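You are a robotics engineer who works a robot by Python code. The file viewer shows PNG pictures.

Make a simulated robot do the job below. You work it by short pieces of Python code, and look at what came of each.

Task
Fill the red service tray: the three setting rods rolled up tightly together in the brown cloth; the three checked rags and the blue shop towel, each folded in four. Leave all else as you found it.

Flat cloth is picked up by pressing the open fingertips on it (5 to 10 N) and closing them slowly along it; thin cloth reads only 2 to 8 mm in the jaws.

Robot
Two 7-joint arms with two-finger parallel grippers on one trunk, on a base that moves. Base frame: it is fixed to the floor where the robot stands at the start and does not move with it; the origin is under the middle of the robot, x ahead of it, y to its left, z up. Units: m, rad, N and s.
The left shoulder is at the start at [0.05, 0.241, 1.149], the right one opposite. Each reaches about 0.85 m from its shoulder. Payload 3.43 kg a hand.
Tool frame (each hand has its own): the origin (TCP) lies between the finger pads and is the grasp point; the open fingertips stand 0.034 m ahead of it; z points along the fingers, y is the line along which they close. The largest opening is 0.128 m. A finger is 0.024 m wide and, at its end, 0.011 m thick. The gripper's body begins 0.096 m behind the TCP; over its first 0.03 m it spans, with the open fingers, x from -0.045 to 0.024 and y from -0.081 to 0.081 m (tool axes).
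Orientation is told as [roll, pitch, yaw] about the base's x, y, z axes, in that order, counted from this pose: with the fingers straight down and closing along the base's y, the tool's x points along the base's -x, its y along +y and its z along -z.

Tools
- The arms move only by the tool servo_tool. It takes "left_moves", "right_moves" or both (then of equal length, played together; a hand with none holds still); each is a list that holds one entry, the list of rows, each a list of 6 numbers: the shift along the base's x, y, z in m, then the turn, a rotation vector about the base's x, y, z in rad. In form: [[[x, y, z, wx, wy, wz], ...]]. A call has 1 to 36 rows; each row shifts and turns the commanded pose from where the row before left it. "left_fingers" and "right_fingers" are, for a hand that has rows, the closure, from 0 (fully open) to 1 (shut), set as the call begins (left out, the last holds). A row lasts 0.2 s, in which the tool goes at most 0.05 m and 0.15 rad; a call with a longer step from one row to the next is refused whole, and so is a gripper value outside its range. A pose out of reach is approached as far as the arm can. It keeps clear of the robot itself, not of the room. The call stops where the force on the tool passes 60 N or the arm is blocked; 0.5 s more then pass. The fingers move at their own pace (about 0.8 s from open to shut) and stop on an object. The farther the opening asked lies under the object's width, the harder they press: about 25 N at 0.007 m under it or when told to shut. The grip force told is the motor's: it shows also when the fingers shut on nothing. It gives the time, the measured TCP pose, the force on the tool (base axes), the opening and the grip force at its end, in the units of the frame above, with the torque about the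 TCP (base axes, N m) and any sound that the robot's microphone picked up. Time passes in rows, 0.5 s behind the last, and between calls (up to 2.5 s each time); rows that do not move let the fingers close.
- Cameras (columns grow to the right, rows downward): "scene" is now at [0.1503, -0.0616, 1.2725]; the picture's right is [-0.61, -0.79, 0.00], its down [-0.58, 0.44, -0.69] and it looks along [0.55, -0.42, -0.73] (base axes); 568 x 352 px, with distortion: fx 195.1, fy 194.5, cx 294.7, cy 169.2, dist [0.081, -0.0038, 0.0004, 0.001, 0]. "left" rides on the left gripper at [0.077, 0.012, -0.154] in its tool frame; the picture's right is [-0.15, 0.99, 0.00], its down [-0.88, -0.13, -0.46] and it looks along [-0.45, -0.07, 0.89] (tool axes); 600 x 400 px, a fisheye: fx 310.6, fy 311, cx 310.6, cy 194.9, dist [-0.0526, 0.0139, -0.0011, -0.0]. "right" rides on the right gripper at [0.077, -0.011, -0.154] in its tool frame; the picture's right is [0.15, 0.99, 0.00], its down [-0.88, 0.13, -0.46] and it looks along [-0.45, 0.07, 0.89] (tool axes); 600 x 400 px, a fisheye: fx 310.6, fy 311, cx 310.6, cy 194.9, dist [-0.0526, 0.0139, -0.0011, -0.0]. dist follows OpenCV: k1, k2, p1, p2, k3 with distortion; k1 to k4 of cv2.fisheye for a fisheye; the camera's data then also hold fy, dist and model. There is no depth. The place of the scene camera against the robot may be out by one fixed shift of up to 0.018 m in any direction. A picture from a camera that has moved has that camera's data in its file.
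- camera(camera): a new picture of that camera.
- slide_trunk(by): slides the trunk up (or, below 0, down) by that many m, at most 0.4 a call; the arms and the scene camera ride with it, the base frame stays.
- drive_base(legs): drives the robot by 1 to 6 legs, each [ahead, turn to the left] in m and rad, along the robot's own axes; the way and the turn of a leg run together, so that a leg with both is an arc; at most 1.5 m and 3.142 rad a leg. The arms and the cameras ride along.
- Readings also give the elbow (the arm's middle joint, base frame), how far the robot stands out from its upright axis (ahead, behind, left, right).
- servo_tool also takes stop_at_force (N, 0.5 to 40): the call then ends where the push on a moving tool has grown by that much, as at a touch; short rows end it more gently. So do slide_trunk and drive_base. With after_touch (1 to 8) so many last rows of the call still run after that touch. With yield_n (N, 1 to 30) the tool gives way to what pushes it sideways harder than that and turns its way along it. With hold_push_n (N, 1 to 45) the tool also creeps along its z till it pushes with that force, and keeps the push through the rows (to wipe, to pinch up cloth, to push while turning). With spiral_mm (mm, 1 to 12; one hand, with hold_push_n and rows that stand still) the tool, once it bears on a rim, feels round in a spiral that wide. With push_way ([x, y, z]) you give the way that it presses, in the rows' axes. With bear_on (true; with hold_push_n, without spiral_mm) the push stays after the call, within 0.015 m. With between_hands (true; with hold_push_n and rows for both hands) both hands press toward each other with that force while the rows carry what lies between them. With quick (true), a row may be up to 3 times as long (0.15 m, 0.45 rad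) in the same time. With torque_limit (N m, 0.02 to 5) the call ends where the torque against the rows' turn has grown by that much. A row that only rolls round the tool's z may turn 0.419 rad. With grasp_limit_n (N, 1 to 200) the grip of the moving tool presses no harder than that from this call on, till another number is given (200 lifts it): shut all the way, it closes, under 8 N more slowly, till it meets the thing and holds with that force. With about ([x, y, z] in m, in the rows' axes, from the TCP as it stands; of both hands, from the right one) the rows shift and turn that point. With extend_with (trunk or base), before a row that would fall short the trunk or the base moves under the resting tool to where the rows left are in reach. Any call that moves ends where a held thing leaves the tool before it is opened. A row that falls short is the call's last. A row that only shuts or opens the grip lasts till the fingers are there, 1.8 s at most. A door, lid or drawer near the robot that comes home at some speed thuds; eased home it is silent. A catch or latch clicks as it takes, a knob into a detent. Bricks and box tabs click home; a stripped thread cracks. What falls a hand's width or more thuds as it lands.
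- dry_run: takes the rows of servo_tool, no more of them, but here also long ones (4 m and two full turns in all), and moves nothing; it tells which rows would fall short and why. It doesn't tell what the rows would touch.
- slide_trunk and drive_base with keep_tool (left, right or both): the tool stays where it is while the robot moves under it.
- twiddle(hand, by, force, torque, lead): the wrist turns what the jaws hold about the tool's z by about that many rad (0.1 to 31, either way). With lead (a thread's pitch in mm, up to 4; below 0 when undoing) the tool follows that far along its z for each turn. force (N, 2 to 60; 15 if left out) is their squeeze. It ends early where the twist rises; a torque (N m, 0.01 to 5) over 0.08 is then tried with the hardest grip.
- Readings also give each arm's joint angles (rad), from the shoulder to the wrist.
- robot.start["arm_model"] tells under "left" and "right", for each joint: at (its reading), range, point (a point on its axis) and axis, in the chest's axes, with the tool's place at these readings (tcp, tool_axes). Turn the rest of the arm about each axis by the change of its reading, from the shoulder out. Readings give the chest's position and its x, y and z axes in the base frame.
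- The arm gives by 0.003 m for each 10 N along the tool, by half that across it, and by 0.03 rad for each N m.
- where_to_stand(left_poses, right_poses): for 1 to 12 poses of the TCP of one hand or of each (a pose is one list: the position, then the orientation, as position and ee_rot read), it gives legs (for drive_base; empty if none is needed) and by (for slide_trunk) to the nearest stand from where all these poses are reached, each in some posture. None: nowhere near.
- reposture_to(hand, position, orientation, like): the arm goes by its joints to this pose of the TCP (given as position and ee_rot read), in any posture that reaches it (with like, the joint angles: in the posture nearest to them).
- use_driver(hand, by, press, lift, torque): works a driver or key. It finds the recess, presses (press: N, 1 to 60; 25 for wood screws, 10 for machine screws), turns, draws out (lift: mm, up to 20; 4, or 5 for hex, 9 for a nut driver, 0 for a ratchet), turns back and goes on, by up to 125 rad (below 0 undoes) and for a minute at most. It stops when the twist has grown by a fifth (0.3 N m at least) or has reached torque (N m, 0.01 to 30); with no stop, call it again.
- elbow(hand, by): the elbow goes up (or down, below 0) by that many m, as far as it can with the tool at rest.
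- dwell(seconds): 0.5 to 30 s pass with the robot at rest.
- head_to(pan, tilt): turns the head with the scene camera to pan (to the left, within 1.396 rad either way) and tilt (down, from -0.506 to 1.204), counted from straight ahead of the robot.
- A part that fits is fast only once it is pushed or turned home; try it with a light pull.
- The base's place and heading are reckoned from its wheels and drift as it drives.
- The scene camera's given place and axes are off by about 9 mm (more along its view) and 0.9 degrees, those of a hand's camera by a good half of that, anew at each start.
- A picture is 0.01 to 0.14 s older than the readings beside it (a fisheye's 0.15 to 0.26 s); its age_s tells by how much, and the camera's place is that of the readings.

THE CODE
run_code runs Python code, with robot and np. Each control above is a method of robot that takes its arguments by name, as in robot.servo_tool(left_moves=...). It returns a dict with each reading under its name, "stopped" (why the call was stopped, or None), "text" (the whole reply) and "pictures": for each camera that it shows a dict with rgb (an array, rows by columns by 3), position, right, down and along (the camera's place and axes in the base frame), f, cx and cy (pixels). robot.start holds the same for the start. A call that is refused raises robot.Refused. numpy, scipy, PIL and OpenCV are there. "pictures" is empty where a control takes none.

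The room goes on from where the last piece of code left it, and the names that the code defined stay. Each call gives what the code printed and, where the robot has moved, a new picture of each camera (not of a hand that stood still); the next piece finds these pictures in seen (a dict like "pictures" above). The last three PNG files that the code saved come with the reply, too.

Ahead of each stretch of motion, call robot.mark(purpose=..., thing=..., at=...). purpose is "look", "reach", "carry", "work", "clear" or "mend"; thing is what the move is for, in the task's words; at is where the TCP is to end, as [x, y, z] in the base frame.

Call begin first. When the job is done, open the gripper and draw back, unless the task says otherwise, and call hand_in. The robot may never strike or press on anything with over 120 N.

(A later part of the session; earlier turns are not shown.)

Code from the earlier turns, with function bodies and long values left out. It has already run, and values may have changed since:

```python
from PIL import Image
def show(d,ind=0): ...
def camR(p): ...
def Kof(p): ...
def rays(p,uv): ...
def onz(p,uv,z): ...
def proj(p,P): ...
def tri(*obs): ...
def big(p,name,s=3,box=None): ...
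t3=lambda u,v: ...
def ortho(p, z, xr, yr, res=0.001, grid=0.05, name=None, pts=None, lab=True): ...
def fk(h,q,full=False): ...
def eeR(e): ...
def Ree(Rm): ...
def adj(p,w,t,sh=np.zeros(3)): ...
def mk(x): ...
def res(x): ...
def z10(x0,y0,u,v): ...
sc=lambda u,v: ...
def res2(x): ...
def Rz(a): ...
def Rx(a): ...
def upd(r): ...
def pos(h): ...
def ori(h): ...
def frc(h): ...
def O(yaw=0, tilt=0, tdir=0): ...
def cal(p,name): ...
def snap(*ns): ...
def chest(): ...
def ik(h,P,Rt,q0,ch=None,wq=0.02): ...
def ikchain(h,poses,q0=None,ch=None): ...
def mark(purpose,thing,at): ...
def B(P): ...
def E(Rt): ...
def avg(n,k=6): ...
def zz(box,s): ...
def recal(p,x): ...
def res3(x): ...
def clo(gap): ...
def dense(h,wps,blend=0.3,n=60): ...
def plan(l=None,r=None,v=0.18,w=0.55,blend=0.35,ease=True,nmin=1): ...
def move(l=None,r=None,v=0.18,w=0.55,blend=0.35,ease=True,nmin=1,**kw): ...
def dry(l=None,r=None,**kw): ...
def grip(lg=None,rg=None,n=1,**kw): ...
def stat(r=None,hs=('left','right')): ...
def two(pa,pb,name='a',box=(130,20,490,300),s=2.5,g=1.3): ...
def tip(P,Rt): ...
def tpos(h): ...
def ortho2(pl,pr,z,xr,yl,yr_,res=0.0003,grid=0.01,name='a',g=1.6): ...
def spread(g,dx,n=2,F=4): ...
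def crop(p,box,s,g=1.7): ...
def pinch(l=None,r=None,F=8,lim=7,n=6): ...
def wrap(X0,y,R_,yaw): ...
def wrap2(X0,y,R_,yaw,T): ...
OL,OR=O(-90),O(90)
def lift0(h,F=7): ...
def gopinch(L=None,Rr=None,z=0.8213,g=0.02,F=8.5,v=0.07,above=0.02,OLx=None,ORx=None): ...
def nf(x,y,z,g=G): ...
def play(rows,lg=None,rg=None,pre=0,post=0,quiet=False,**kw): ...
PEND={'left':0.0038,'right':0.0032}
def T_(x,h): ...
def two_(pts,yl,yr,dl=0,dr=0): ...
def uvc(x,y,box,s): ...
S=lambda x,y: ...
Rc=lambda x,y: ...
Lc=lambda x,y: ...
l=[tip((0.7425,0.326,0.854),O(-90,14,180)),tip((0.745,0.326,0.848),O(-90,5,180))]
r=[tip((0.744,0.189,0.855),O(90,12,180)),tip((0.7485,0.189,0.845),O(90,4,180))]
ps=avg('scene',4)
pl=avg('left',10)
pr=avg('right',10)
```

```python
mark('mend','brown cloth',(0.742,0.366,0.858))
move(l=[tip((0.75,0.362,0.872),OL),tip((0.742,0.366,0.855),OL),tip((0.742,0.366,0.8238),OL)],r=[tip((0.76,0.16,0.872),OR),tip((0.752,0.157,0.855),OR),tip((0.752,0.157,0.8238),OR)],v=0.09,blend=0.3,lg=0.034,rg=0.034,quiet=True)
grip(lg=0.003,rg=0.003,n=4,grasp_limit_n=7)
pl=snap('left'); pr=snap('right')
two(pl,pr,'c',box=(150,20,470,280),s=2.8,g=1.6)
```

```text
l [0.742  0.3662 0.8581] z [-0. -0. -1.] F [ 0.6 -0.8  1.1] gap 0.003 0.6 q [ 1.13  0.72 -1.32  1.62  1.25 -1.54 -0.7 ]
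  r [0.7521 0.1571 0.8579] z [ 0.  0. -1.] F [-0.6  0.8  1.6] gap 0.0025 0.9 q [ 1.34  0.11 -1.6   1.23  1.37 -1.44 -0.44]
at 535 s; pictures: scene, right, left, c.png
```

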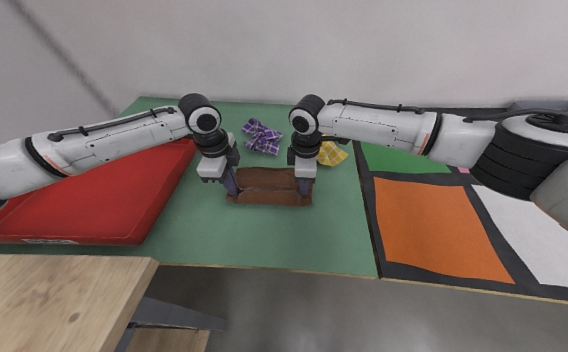

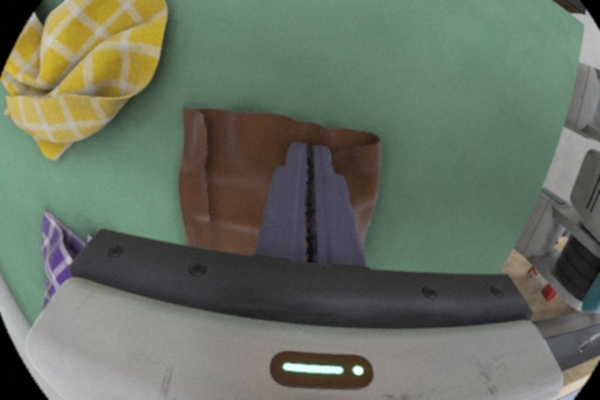

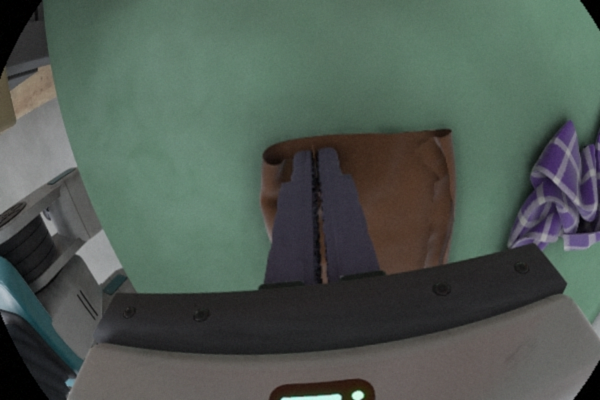

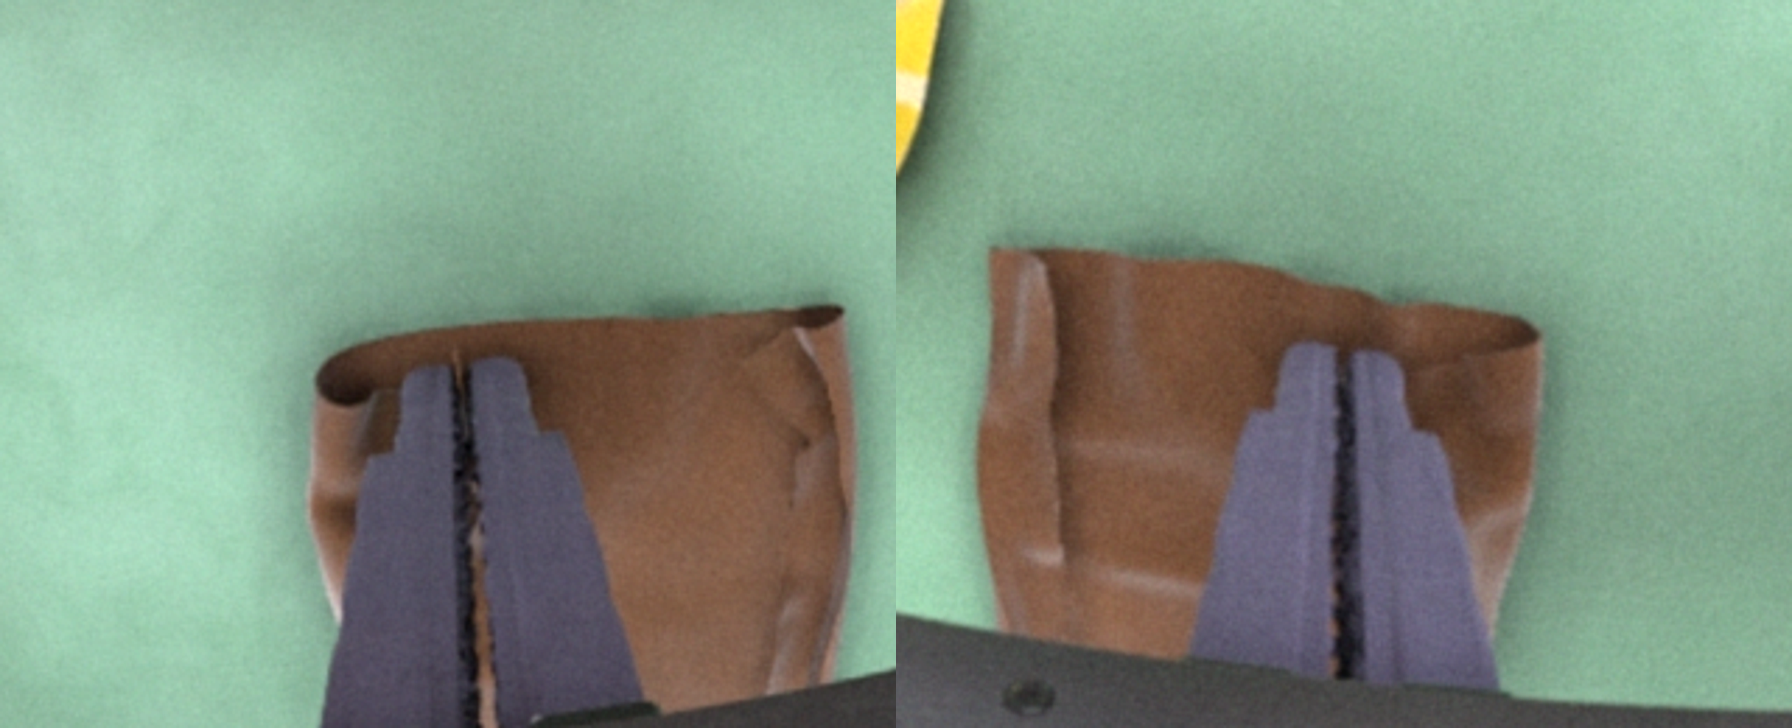

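```python
mark('mend','brown cloth',(0.655,0.366,0.865))
Lp=[(0.737,0.845),(0.715,0.866),(0.68,0.864),(0.655,0.843),(0.649,0.828)]
Rp=[(0.745,0.847),(0.718,0.870),(0.677,0.867),(0.648,0.845),(0.641,0.828)]
move(l=[tip((x,0.367,z),OL) for x,z in Lp[:2]],r=[tip((x,0.157,z),OR) for x,z in Rp[:2]],v=0.06,blend=0.45)
pl=snap('left'); pr=snap('right'); ps=avg('scene',3)
two(pl,pr,'c',box=(150,20,470,280),s=2.8,g=1.6)
Image.fromarray(crop(ps,(205,155,335,245),9,2.0)).save('b.png')
```

```text
l [0.715  0.3666 0.8997] z [-0.  0. -1.] F [ 0.7 -1.3 -1.8] gap 0.003 0.2 q [ 1.17  0.78 -1.28  1.79  1.3  -1.63 -0.61]
  r [0.7178 0.157  0.904 ] z [ 0. -0. -1.] F [-0.9  1.5 -0.5] gap 0.0025 0.4 q [ 1.41  0.18 -1.58  1.45  1.42 -1.52 -0.3 ]
at 537 s; pictures: scene, right, left, c.png, b.png
```

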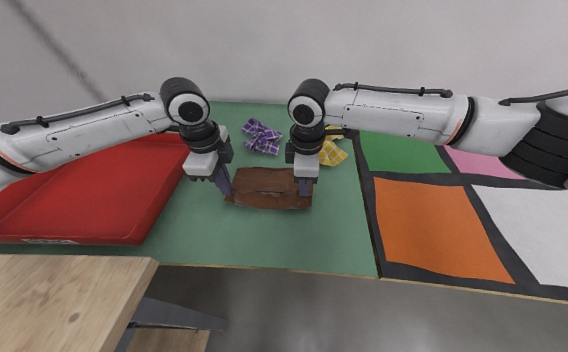

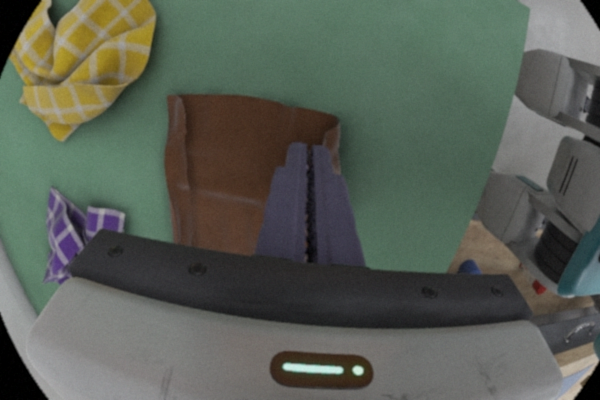

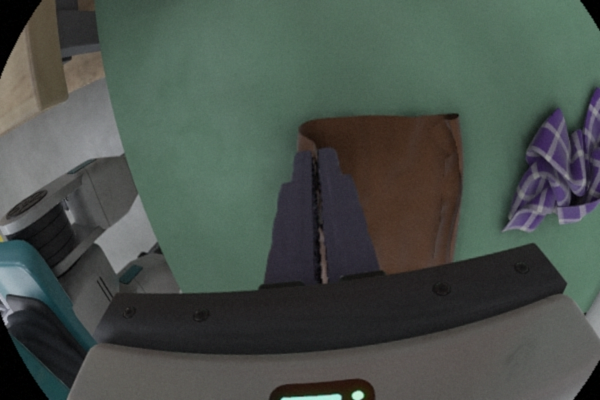

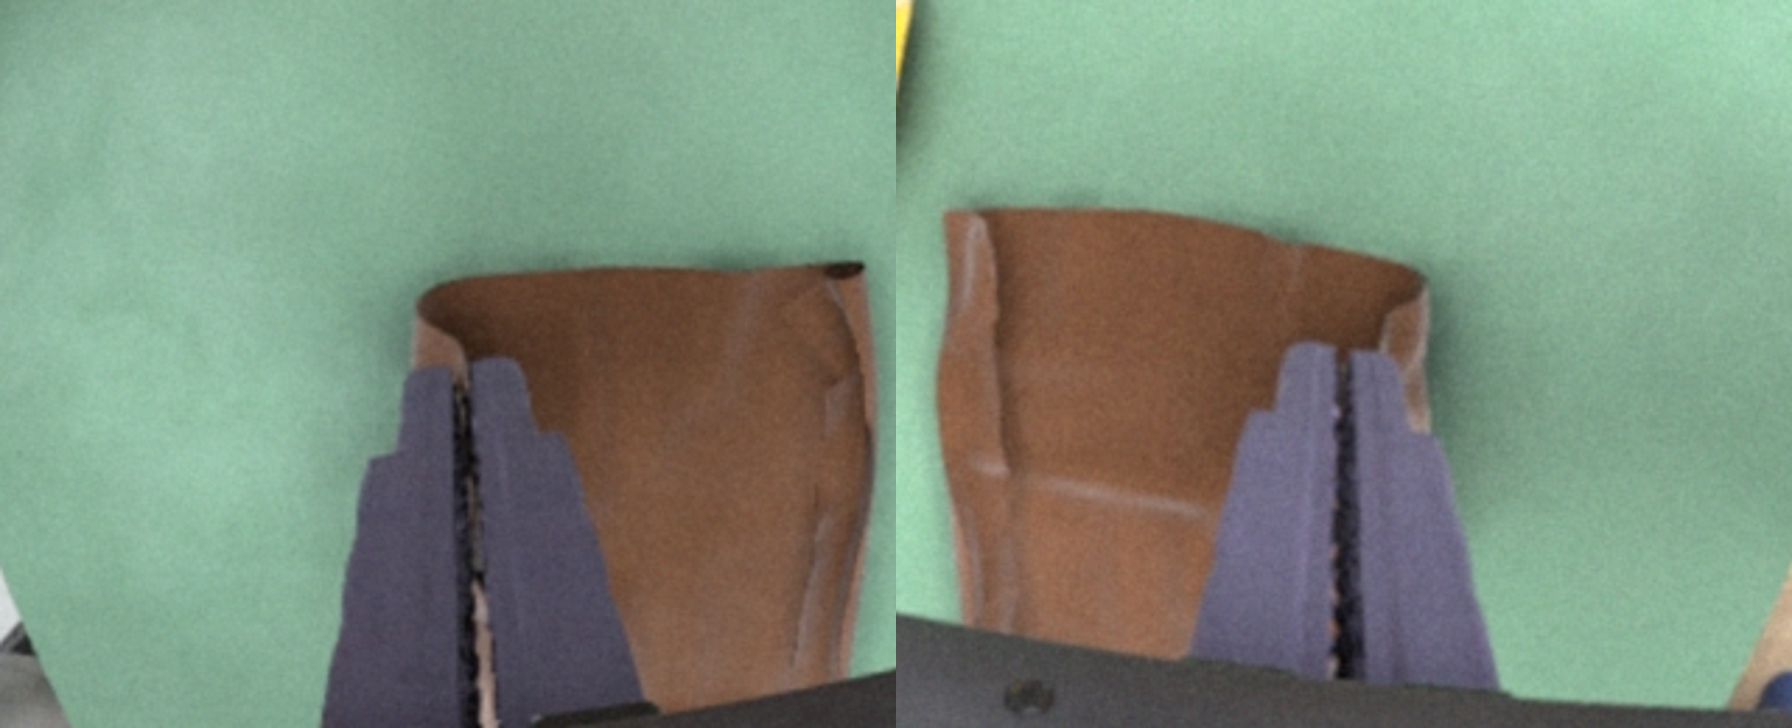

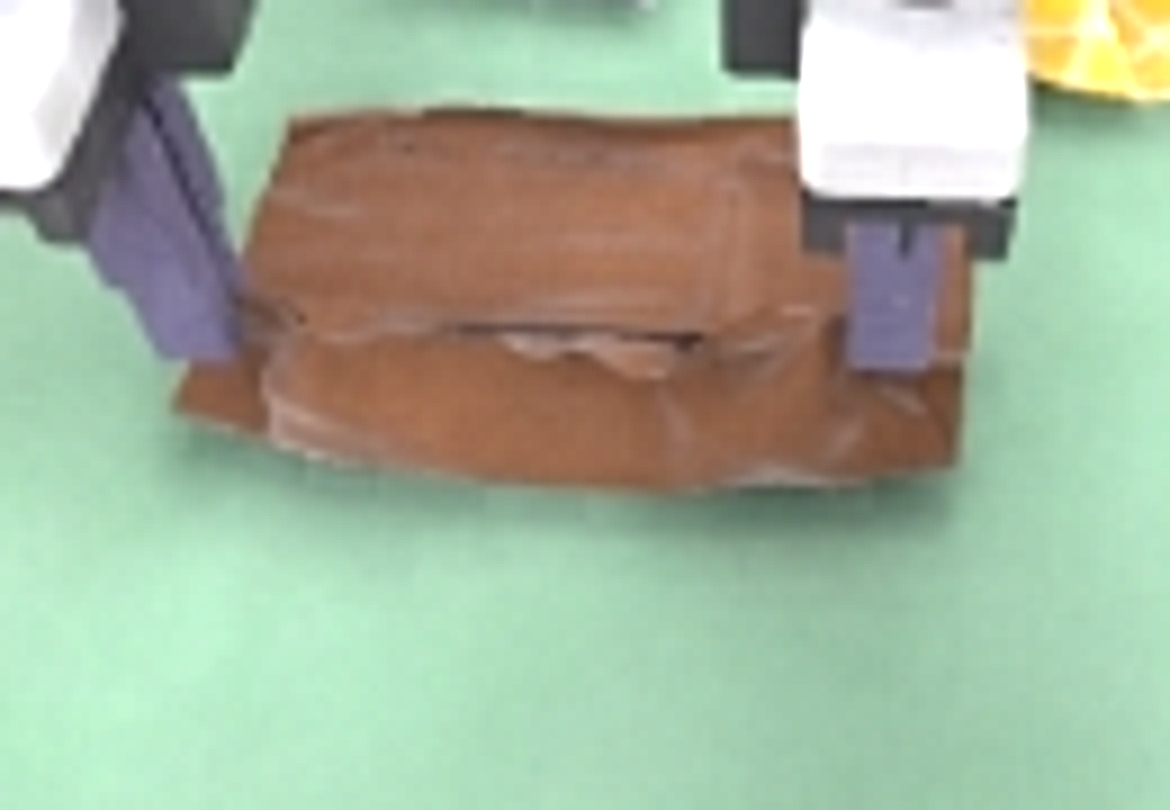

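```python
move(l=[tip((0.683,0.374,0.867),OL),tip((0.655,0.376,0.845),OL),tip((0.647,0.376,0.828),OL)],r=[tip((0.680,0.150,0.870),OR),tip((0.648,0.148,0.847),OR),tip((0.640,0.148,0.828),OR)],v=0.06,blend=0.45,post=1)
pl=snap('left'); pr=snap('right'); ps=avg('scene',3)
two(pl,pr,'c',box=(150,20,470,280),s=2.8,g=1.6)
Image.fromarray(crop(ps,(205,155,335,245),9,2.0)).save('b.png')
```

```text
l [0.6471 0.3761 0.8612] z [ 0. -0. -1.] F [ 1.8 -1.5  1.8] gap 0.003 1.2 q [ 1.04  0.92 -1.31  2.03  1.21 -1.55 -0.5 ]
  r [0.64   0.1477 0.8619] z [-0. -0. -1.] F [-0.   1.3  0.4] gap 0.0025 0.8 q [ 1.31  0.26 -1.64  1.75  1.3  -1.48 -0.07]
at 540 s; pictures: scene, right, left, c.png, b.png
```

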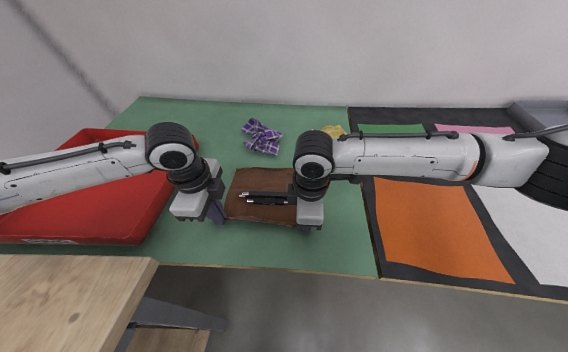

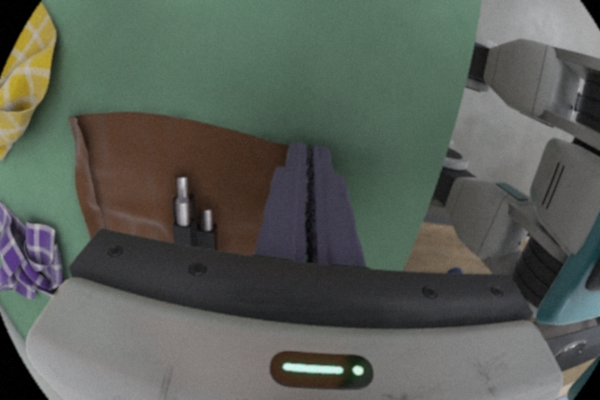

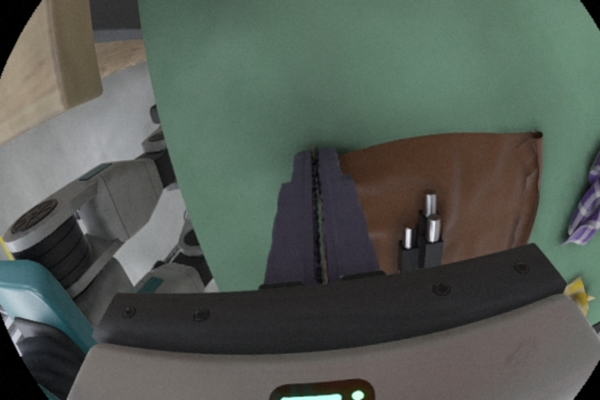

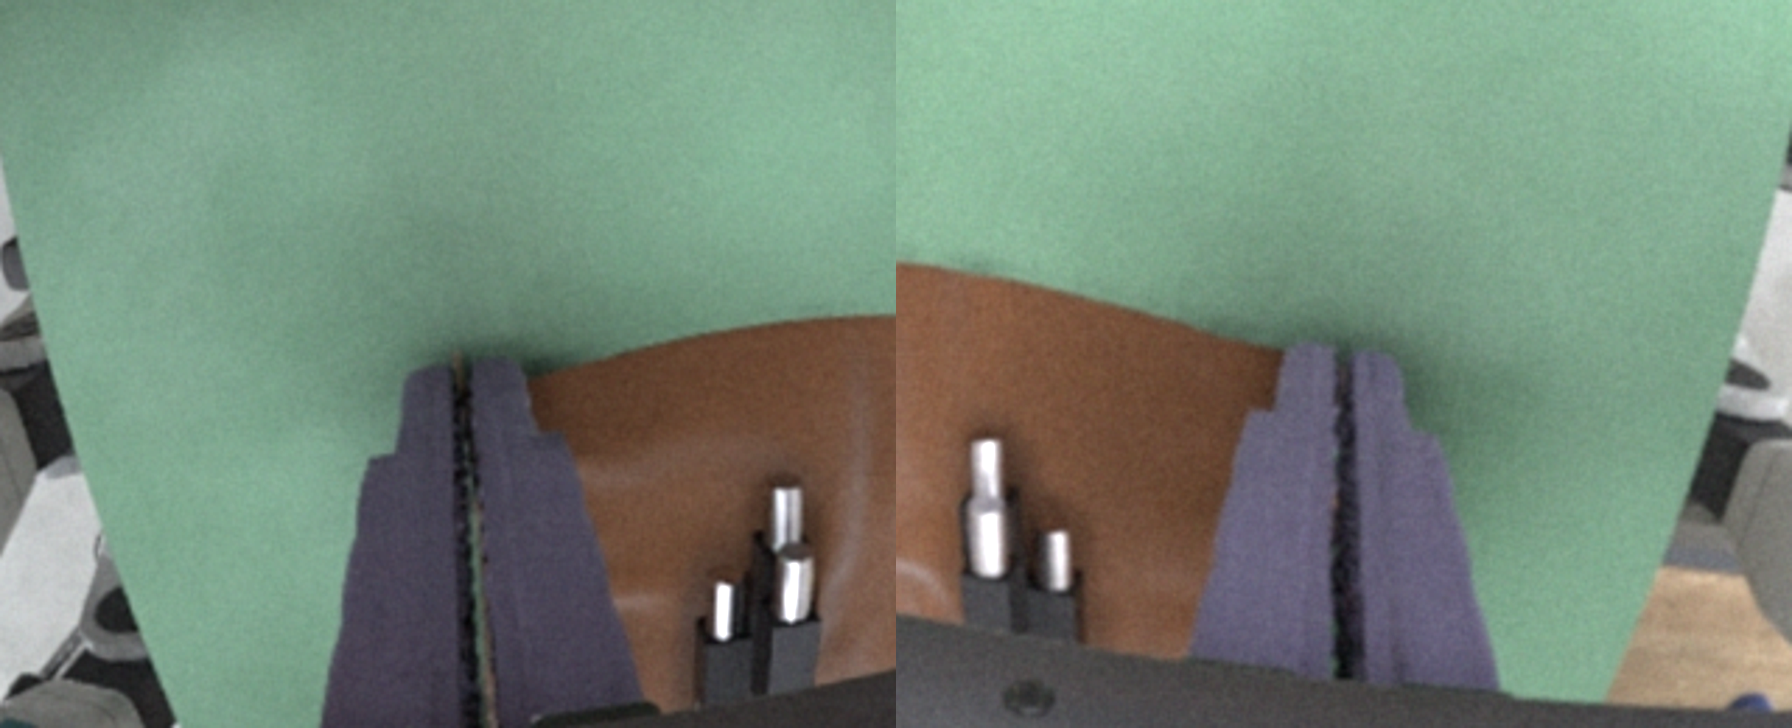

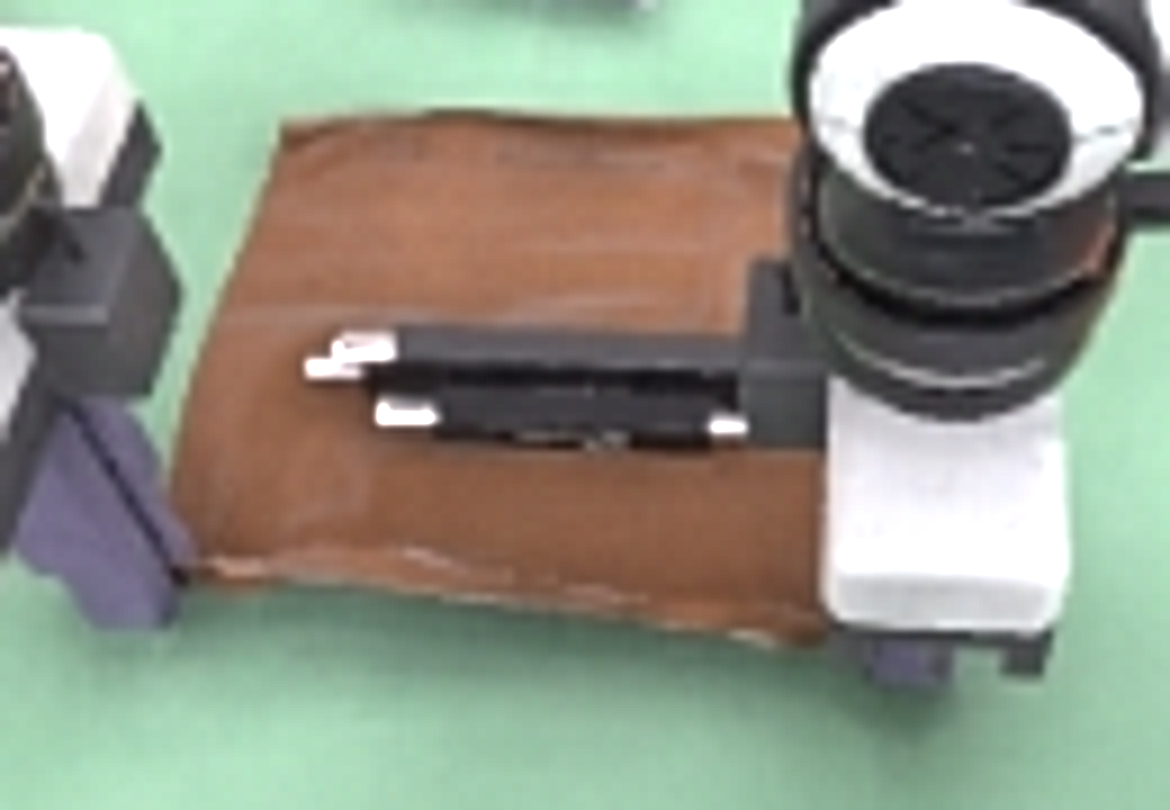

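```python
grip(lg=0.014,rg=0.014,n=2,quiet=True)
mark('mend','setting rods',(0.718,0.257,0.90))
move(l=[tip((0.63,0.378,0.832),OL),tip((0.63,0.372,0.87),OL),tip((0.70,0.28,0.885),OL),tip((0.717,0.258,0.872),OL)],r=[tip((0.623,0.146,0.832),OR),tip((0.63,0.135,0.87),OR),tip((0.69,0.09,0.89),O(70)),tip((0.71,0.085,0.89),O(55))],v=0.13,blend=0.35,lg=0.042,rg=0.11,grasp_limit_n=14,post=1)
pl=avg('left',3); ps=avg('scene',4)
a=ortho(pl,0.835,(0.60,0.86),(0.12,0.40),0.0003,0.01); Image.fromarray(np.clip(a*1.7,0,255).astype(np.uint8)).save('a.png')
a=ortho(ps,0.823,(0.56,0.90),(0.08,0.44),0.0004,0.02); Image.fromarray(np.clip(a*1.7,0,255).astype(np.uint8)).save('b.png')
```

```text
l [0.7169 0.2579 0.9059] z [ 0. -0. -1.] F [ 0.6 -0.4  2.5] gap 0.0421 0.0 q [ 1.21  0.49 -1.32  1.69  1.26 -1.68 -0.42]
  r [0.7103 0.0854 0.9236] z [-0. -0. -1.] F [-1.5  0.7  0.6] gap 0.1102 0.1 q [ 1.4   0.4  -1.52  1.65  1.42 -1.58  0.28]
at 543 s; pictures: scene, right, left, a.png, b.png
```

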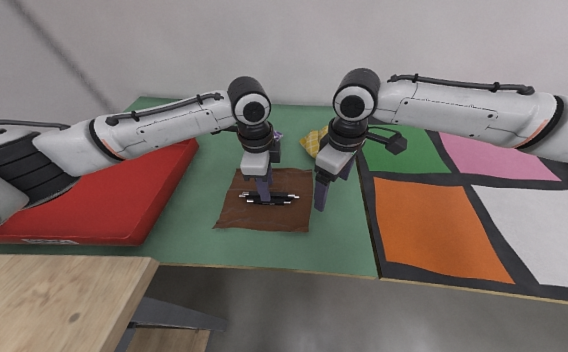

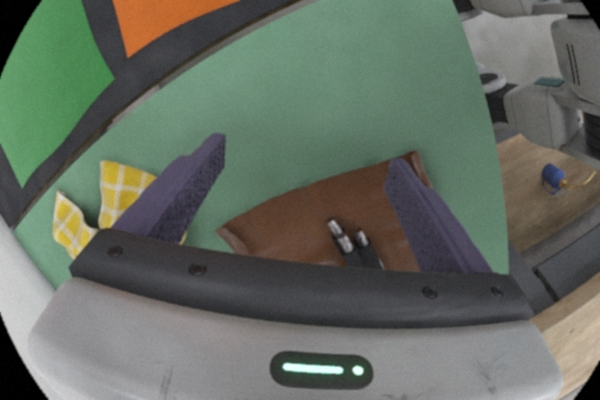

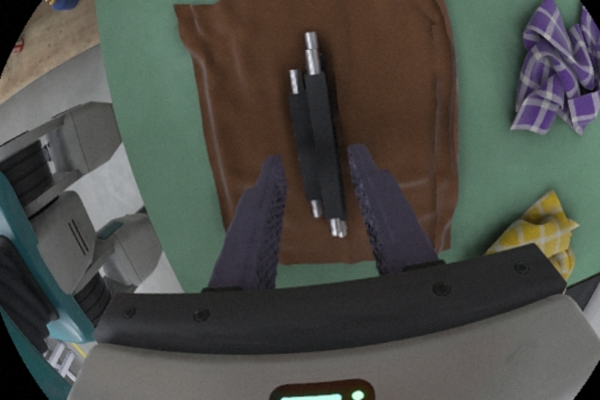

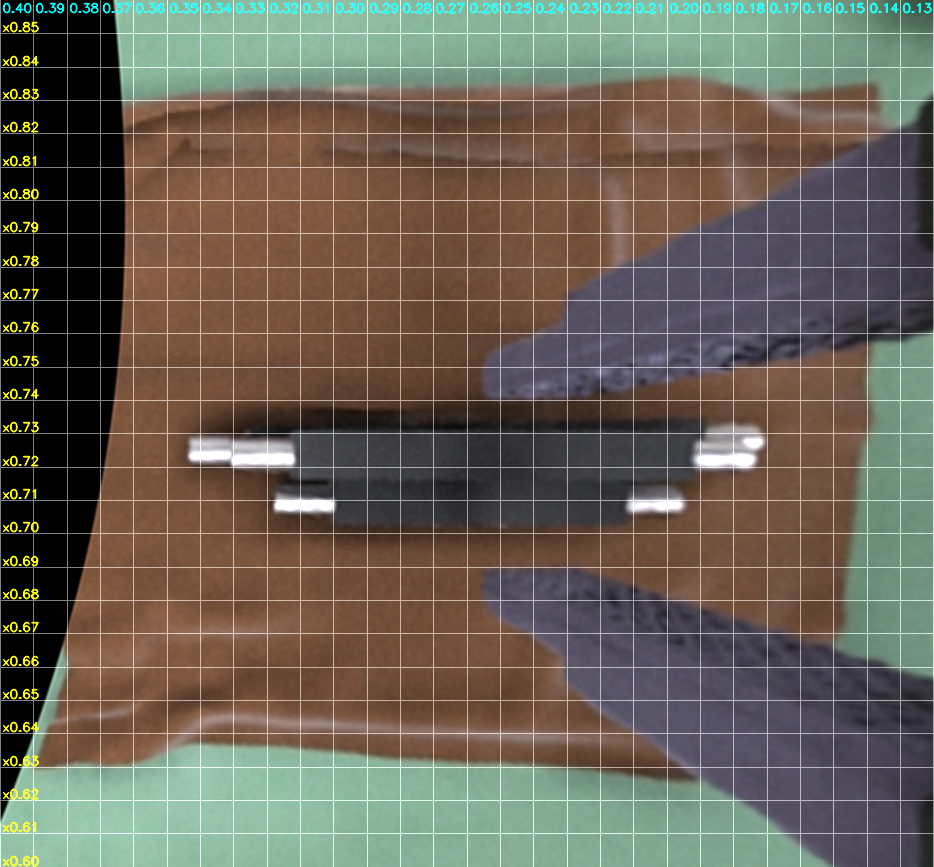

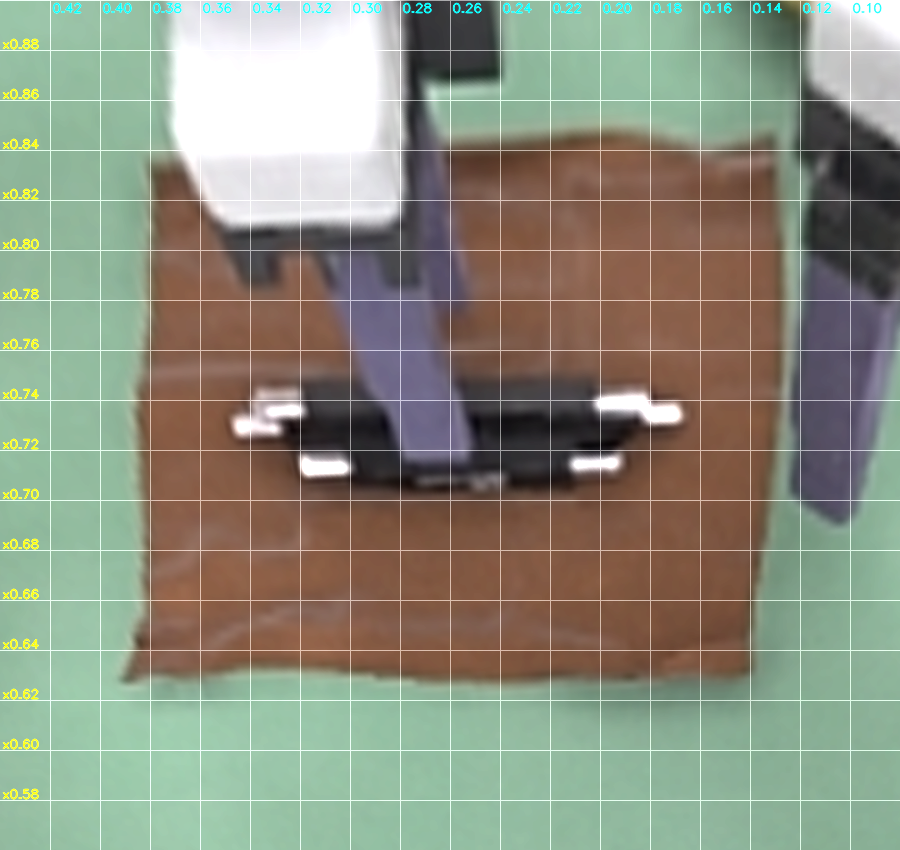

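```python
dry(None,[tip((0.736,0.258,0.86),O(45))]) if False else None
mark('mend','setting rods',(0.7175,0.257,0.86))
move(l=[tip((0.7175,0.257,0.8262),OL)],v=0.08,quiet=True)
grip(lg=0,n=3,grasp_limit_n=14)
mark('mend','brown cloth',(0.736,0.258,0.855))
l=[tip((0.7175,0.262,0.86),OL),tip((0.715,0.37,0.885),OL),tip((0.71,0.45,0.895),OL),tip((0.71,0.46,0.895),OL)]
r=[tip((0.715,0.09,0.89),O(52)),tip((0.73,0.18,0.875),O(47)),tip((0.736,0.256,0.855),O(45)),tip((0.736,0.258,0.8228),O(45))]
x=dry(l,r)
if 'every row' in x['text']:
    move(l=l,r=r,v=0.11,blend=0.35)
    x=dry(None,[tip((0.725,0.254,0.8228),O(90)),tip((0.715,0.25,0.8228),O(135))])
```

```text
l [0.7181 0.2574 0.8603] z [-0.  0. -1.] F [ 3.3 -0.5  3.2] gap 0.0276 15.2 q [ 1.14  0.47 -1.36  1.63  1.19 -1.6  -0.45]
DRY every row is in reach
  l [0.7096 0.46   0.9281] z [-0. -0. -1.] F [ 1.  -1.4 -2.1] gap 0.0276 15.1 q [ 1.18  1.02 -1.21  1.81  1.38 -1.64 -0.82]
  r [0.7355 0.2581 0.857 ] z [ 0.01  0.   -1.  ] F [-0.8 -0.1  0.3] gap 0.1102 0.1 q [ 1.3  -0.2  -1.57  0.95  1.32 -1.46  0.36]
DRY every row is in reach
at 554 s; pictures: scene, right, left
```

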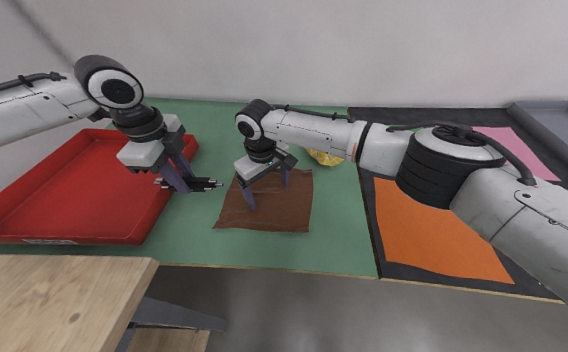

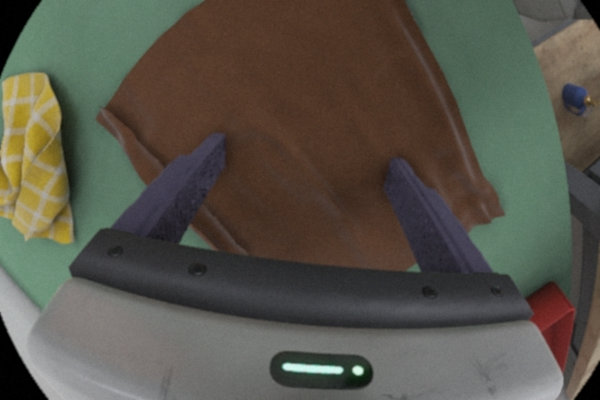

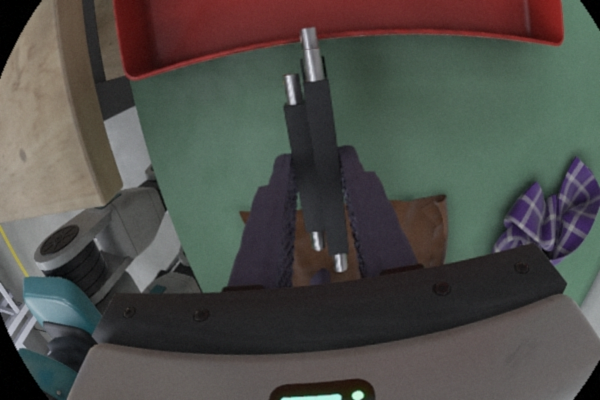

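```python
play({'right':np.zeros((3,6))},hold_push_n=8); 
P=pos('right'); PEND['right']=0
rows=plan(r=[((0.727,0.254,P[2]),O(90)),((0.716,0.25,P[2]),O(135))],v=0.05,w=0.55,blend=0.49)
play(rows,hold_push_n=8)
ps=avg('scene',3)
a=ortho(ps,0.823,(0.54,0.90),(0.08,0.44),0.0004,0.02); Image.fromarray(np.clip(a*1.7,0,255).astype(np.uint8)).save('b.png')
```

```text
r [0.736  0.2585 0.8549] z [ 0.  0. -1.] F [-0.5  0.3  8.4] gap 0.1102 0.0 q [ 1.3  -0.2  -1.57  0.94  1.31 -1.46  0.36]
  r [0.716  0.2508 0.8549] z [-0.  0. -1.] F [-0.7  1.3  6.9] gap 0.1102 0.1 q [ 1.31 -0.14 -1.6   1.08  1.34 -1.45 -1.12]
at 561 s; pictures: scene, right, b.png
```

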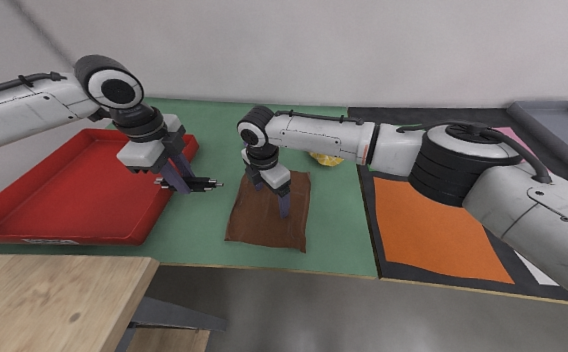

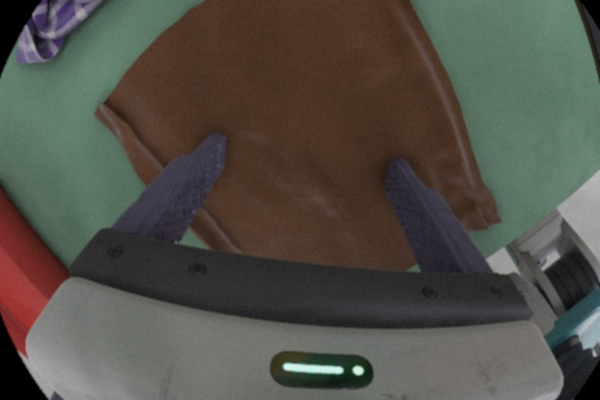

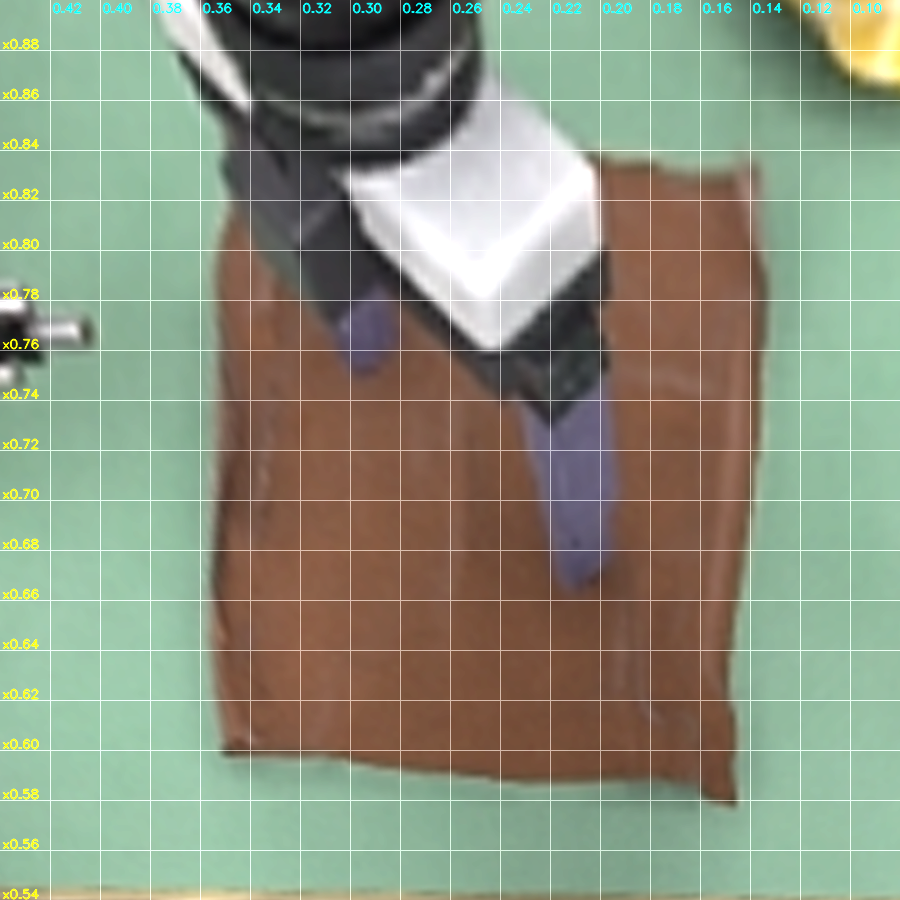

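```python
mark('carry','setting rods',(0.692,0.25,0.861))
Ls=O(-92)
l=[tip((0.71,0.455,0.895),OL),tip((0.70,0.38,0.88),OL),tip((0.693,0.262,0.86),Ls),tip((0.692,0.25,0.84),Ls)]
r=[tip((0.714,0.245,0.855),O(134)),tip((0.67,0.15,0.88),O(112)),tip((0.63,0.09,0.885),O(92)),tip((0.62,0.09,0.885),OR)]
x=dry(l,r)
if 'every row' in x['text']:
    move(l=l,r=r,v=0.11,w=0.7,blend=0.35,post=1)
    ps=avg('scene',3); pl=avg('left',2)
    a=ortho(ps,0.823,(0.54,0.90),(0.08,0.44),0.0004,0.02); Image.fromarray(np.clip(a*1.7,0,255).astype(np.uint8)).save('b.png')
    a=ortho(pl,0.823,(0.56,0.86),(0.12,0.38),0.0003,0.01); Image.fromarray(np.clip(a*1.7,0,255).astype(np.uint8)).save('a.png')
```

```text
DRY every row is in reach
  l [0.693  0.2494 0.8735] z [-0. -0. -1.] F [ 1.  -0.3 -0.5] gap 0.0276 14.7 q [ 1.14  0.49 -1.35  1.74  1.2  -1.64 -0.39]
  r [0.6191 0.0891 0.9175] z [ 0.   -0.01 -1.  ] F [ 0.4 -0.   0.5] gap 0.1102 0.2 q [ 1.33  0.46 -1.5   2.    1.35 -1.63 -0.06]
at 565 s; pictures: scene, right, left, b.png, a.png
```

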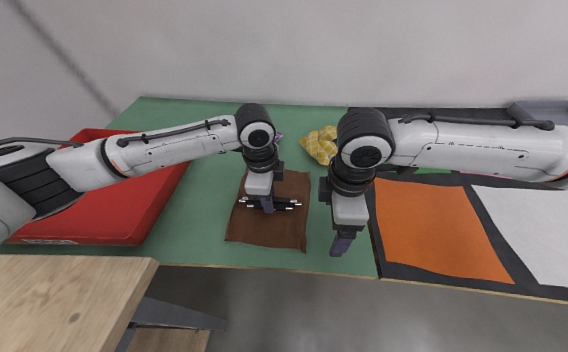

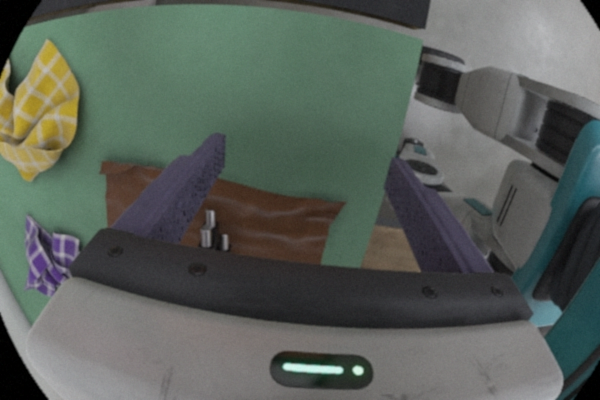

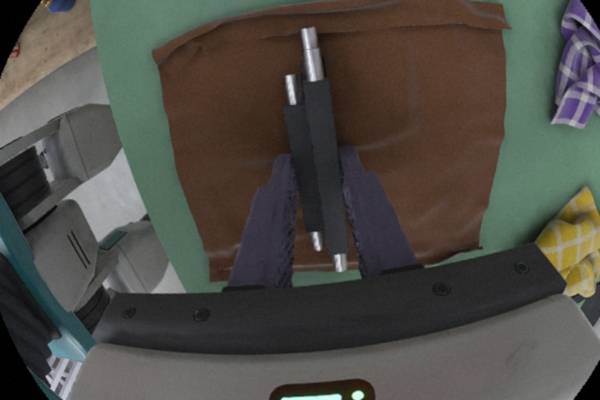

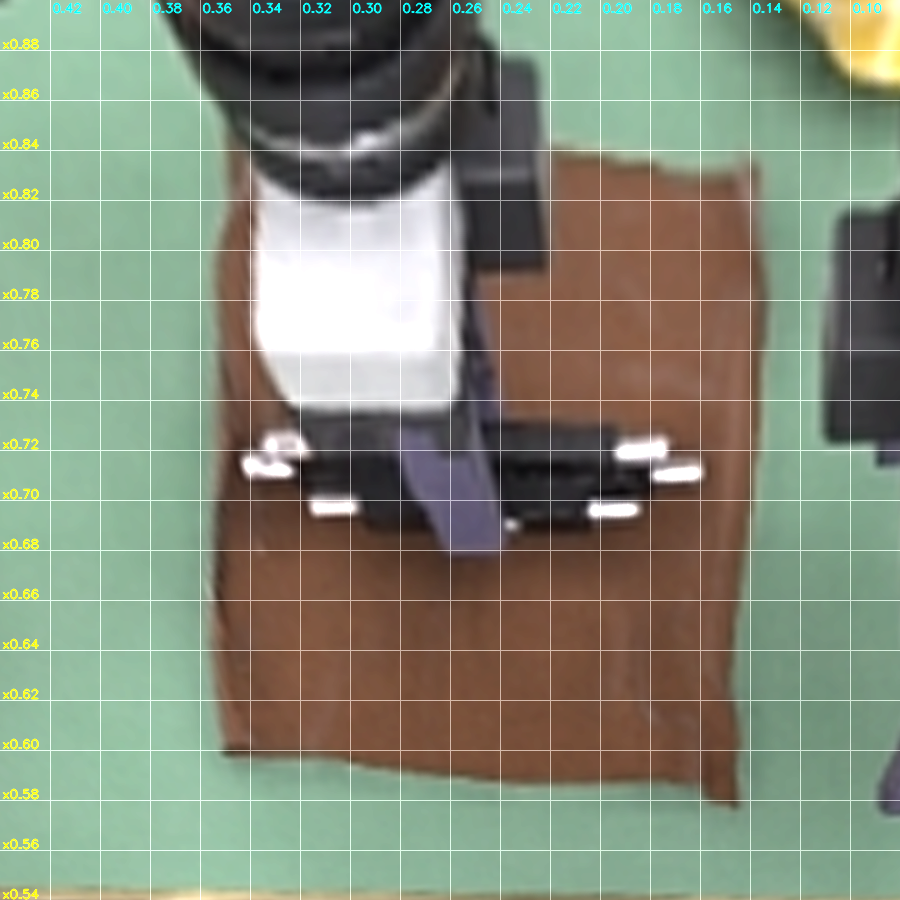

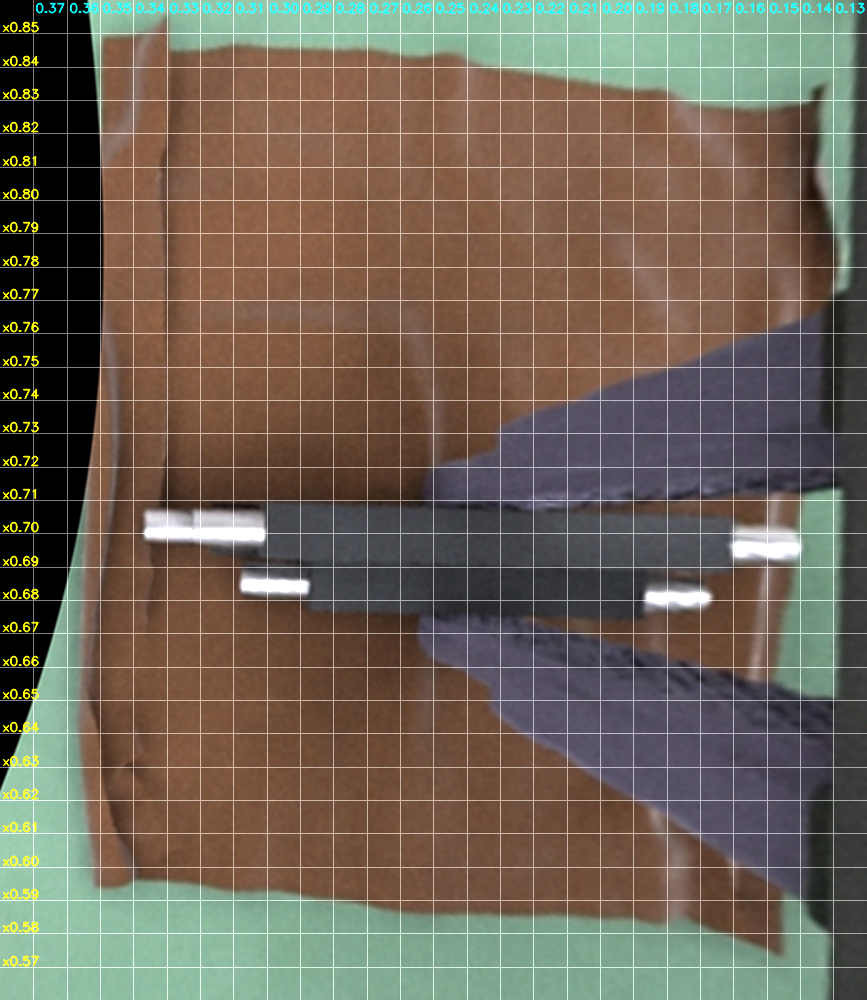

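```python
Ls=O(-94); Rs=O(86)
move(l=[tip((0.690,0.2485,0.8265),Ls)],v=0.05,post=1)
grip(lg=0.04,n=2,quiet=True)
mark('reach','brown cloth',(0.606,0.31,0.856))
move(l=[tip((0.690,0.249,0.873),Ls),tip((0.63,0.305,0.875),Ls),tip((0.607,0.312,0.848),Ls)],
     r=[tip((0.615,0.10,0.88),O(88)),tip((0.602,0.16,0.87),Rs),tip((0.598,0.187,0.848),Rs)],v=0.13,blend=0.35,rg=0.018,quiet=True)
pl=avg('left',3); pr=avg('right',3)
ortho2(pl,pr,0.824,(0.56,0.73),(0.26,0.38),(0.12,0.24),0.0002,0.01,'a')
```

```text
l [0.6899 0.2491 0.8605] z [-0.    0.01 -1.  ] F [ 2.1 -1.5 -0.7] gap 0.0276 14.9 q [ 1.13  0.48 -1.37  1.74  1.18 -1.62 -0.44]
at 571 s; pictures: scene, right, left, a.png
```

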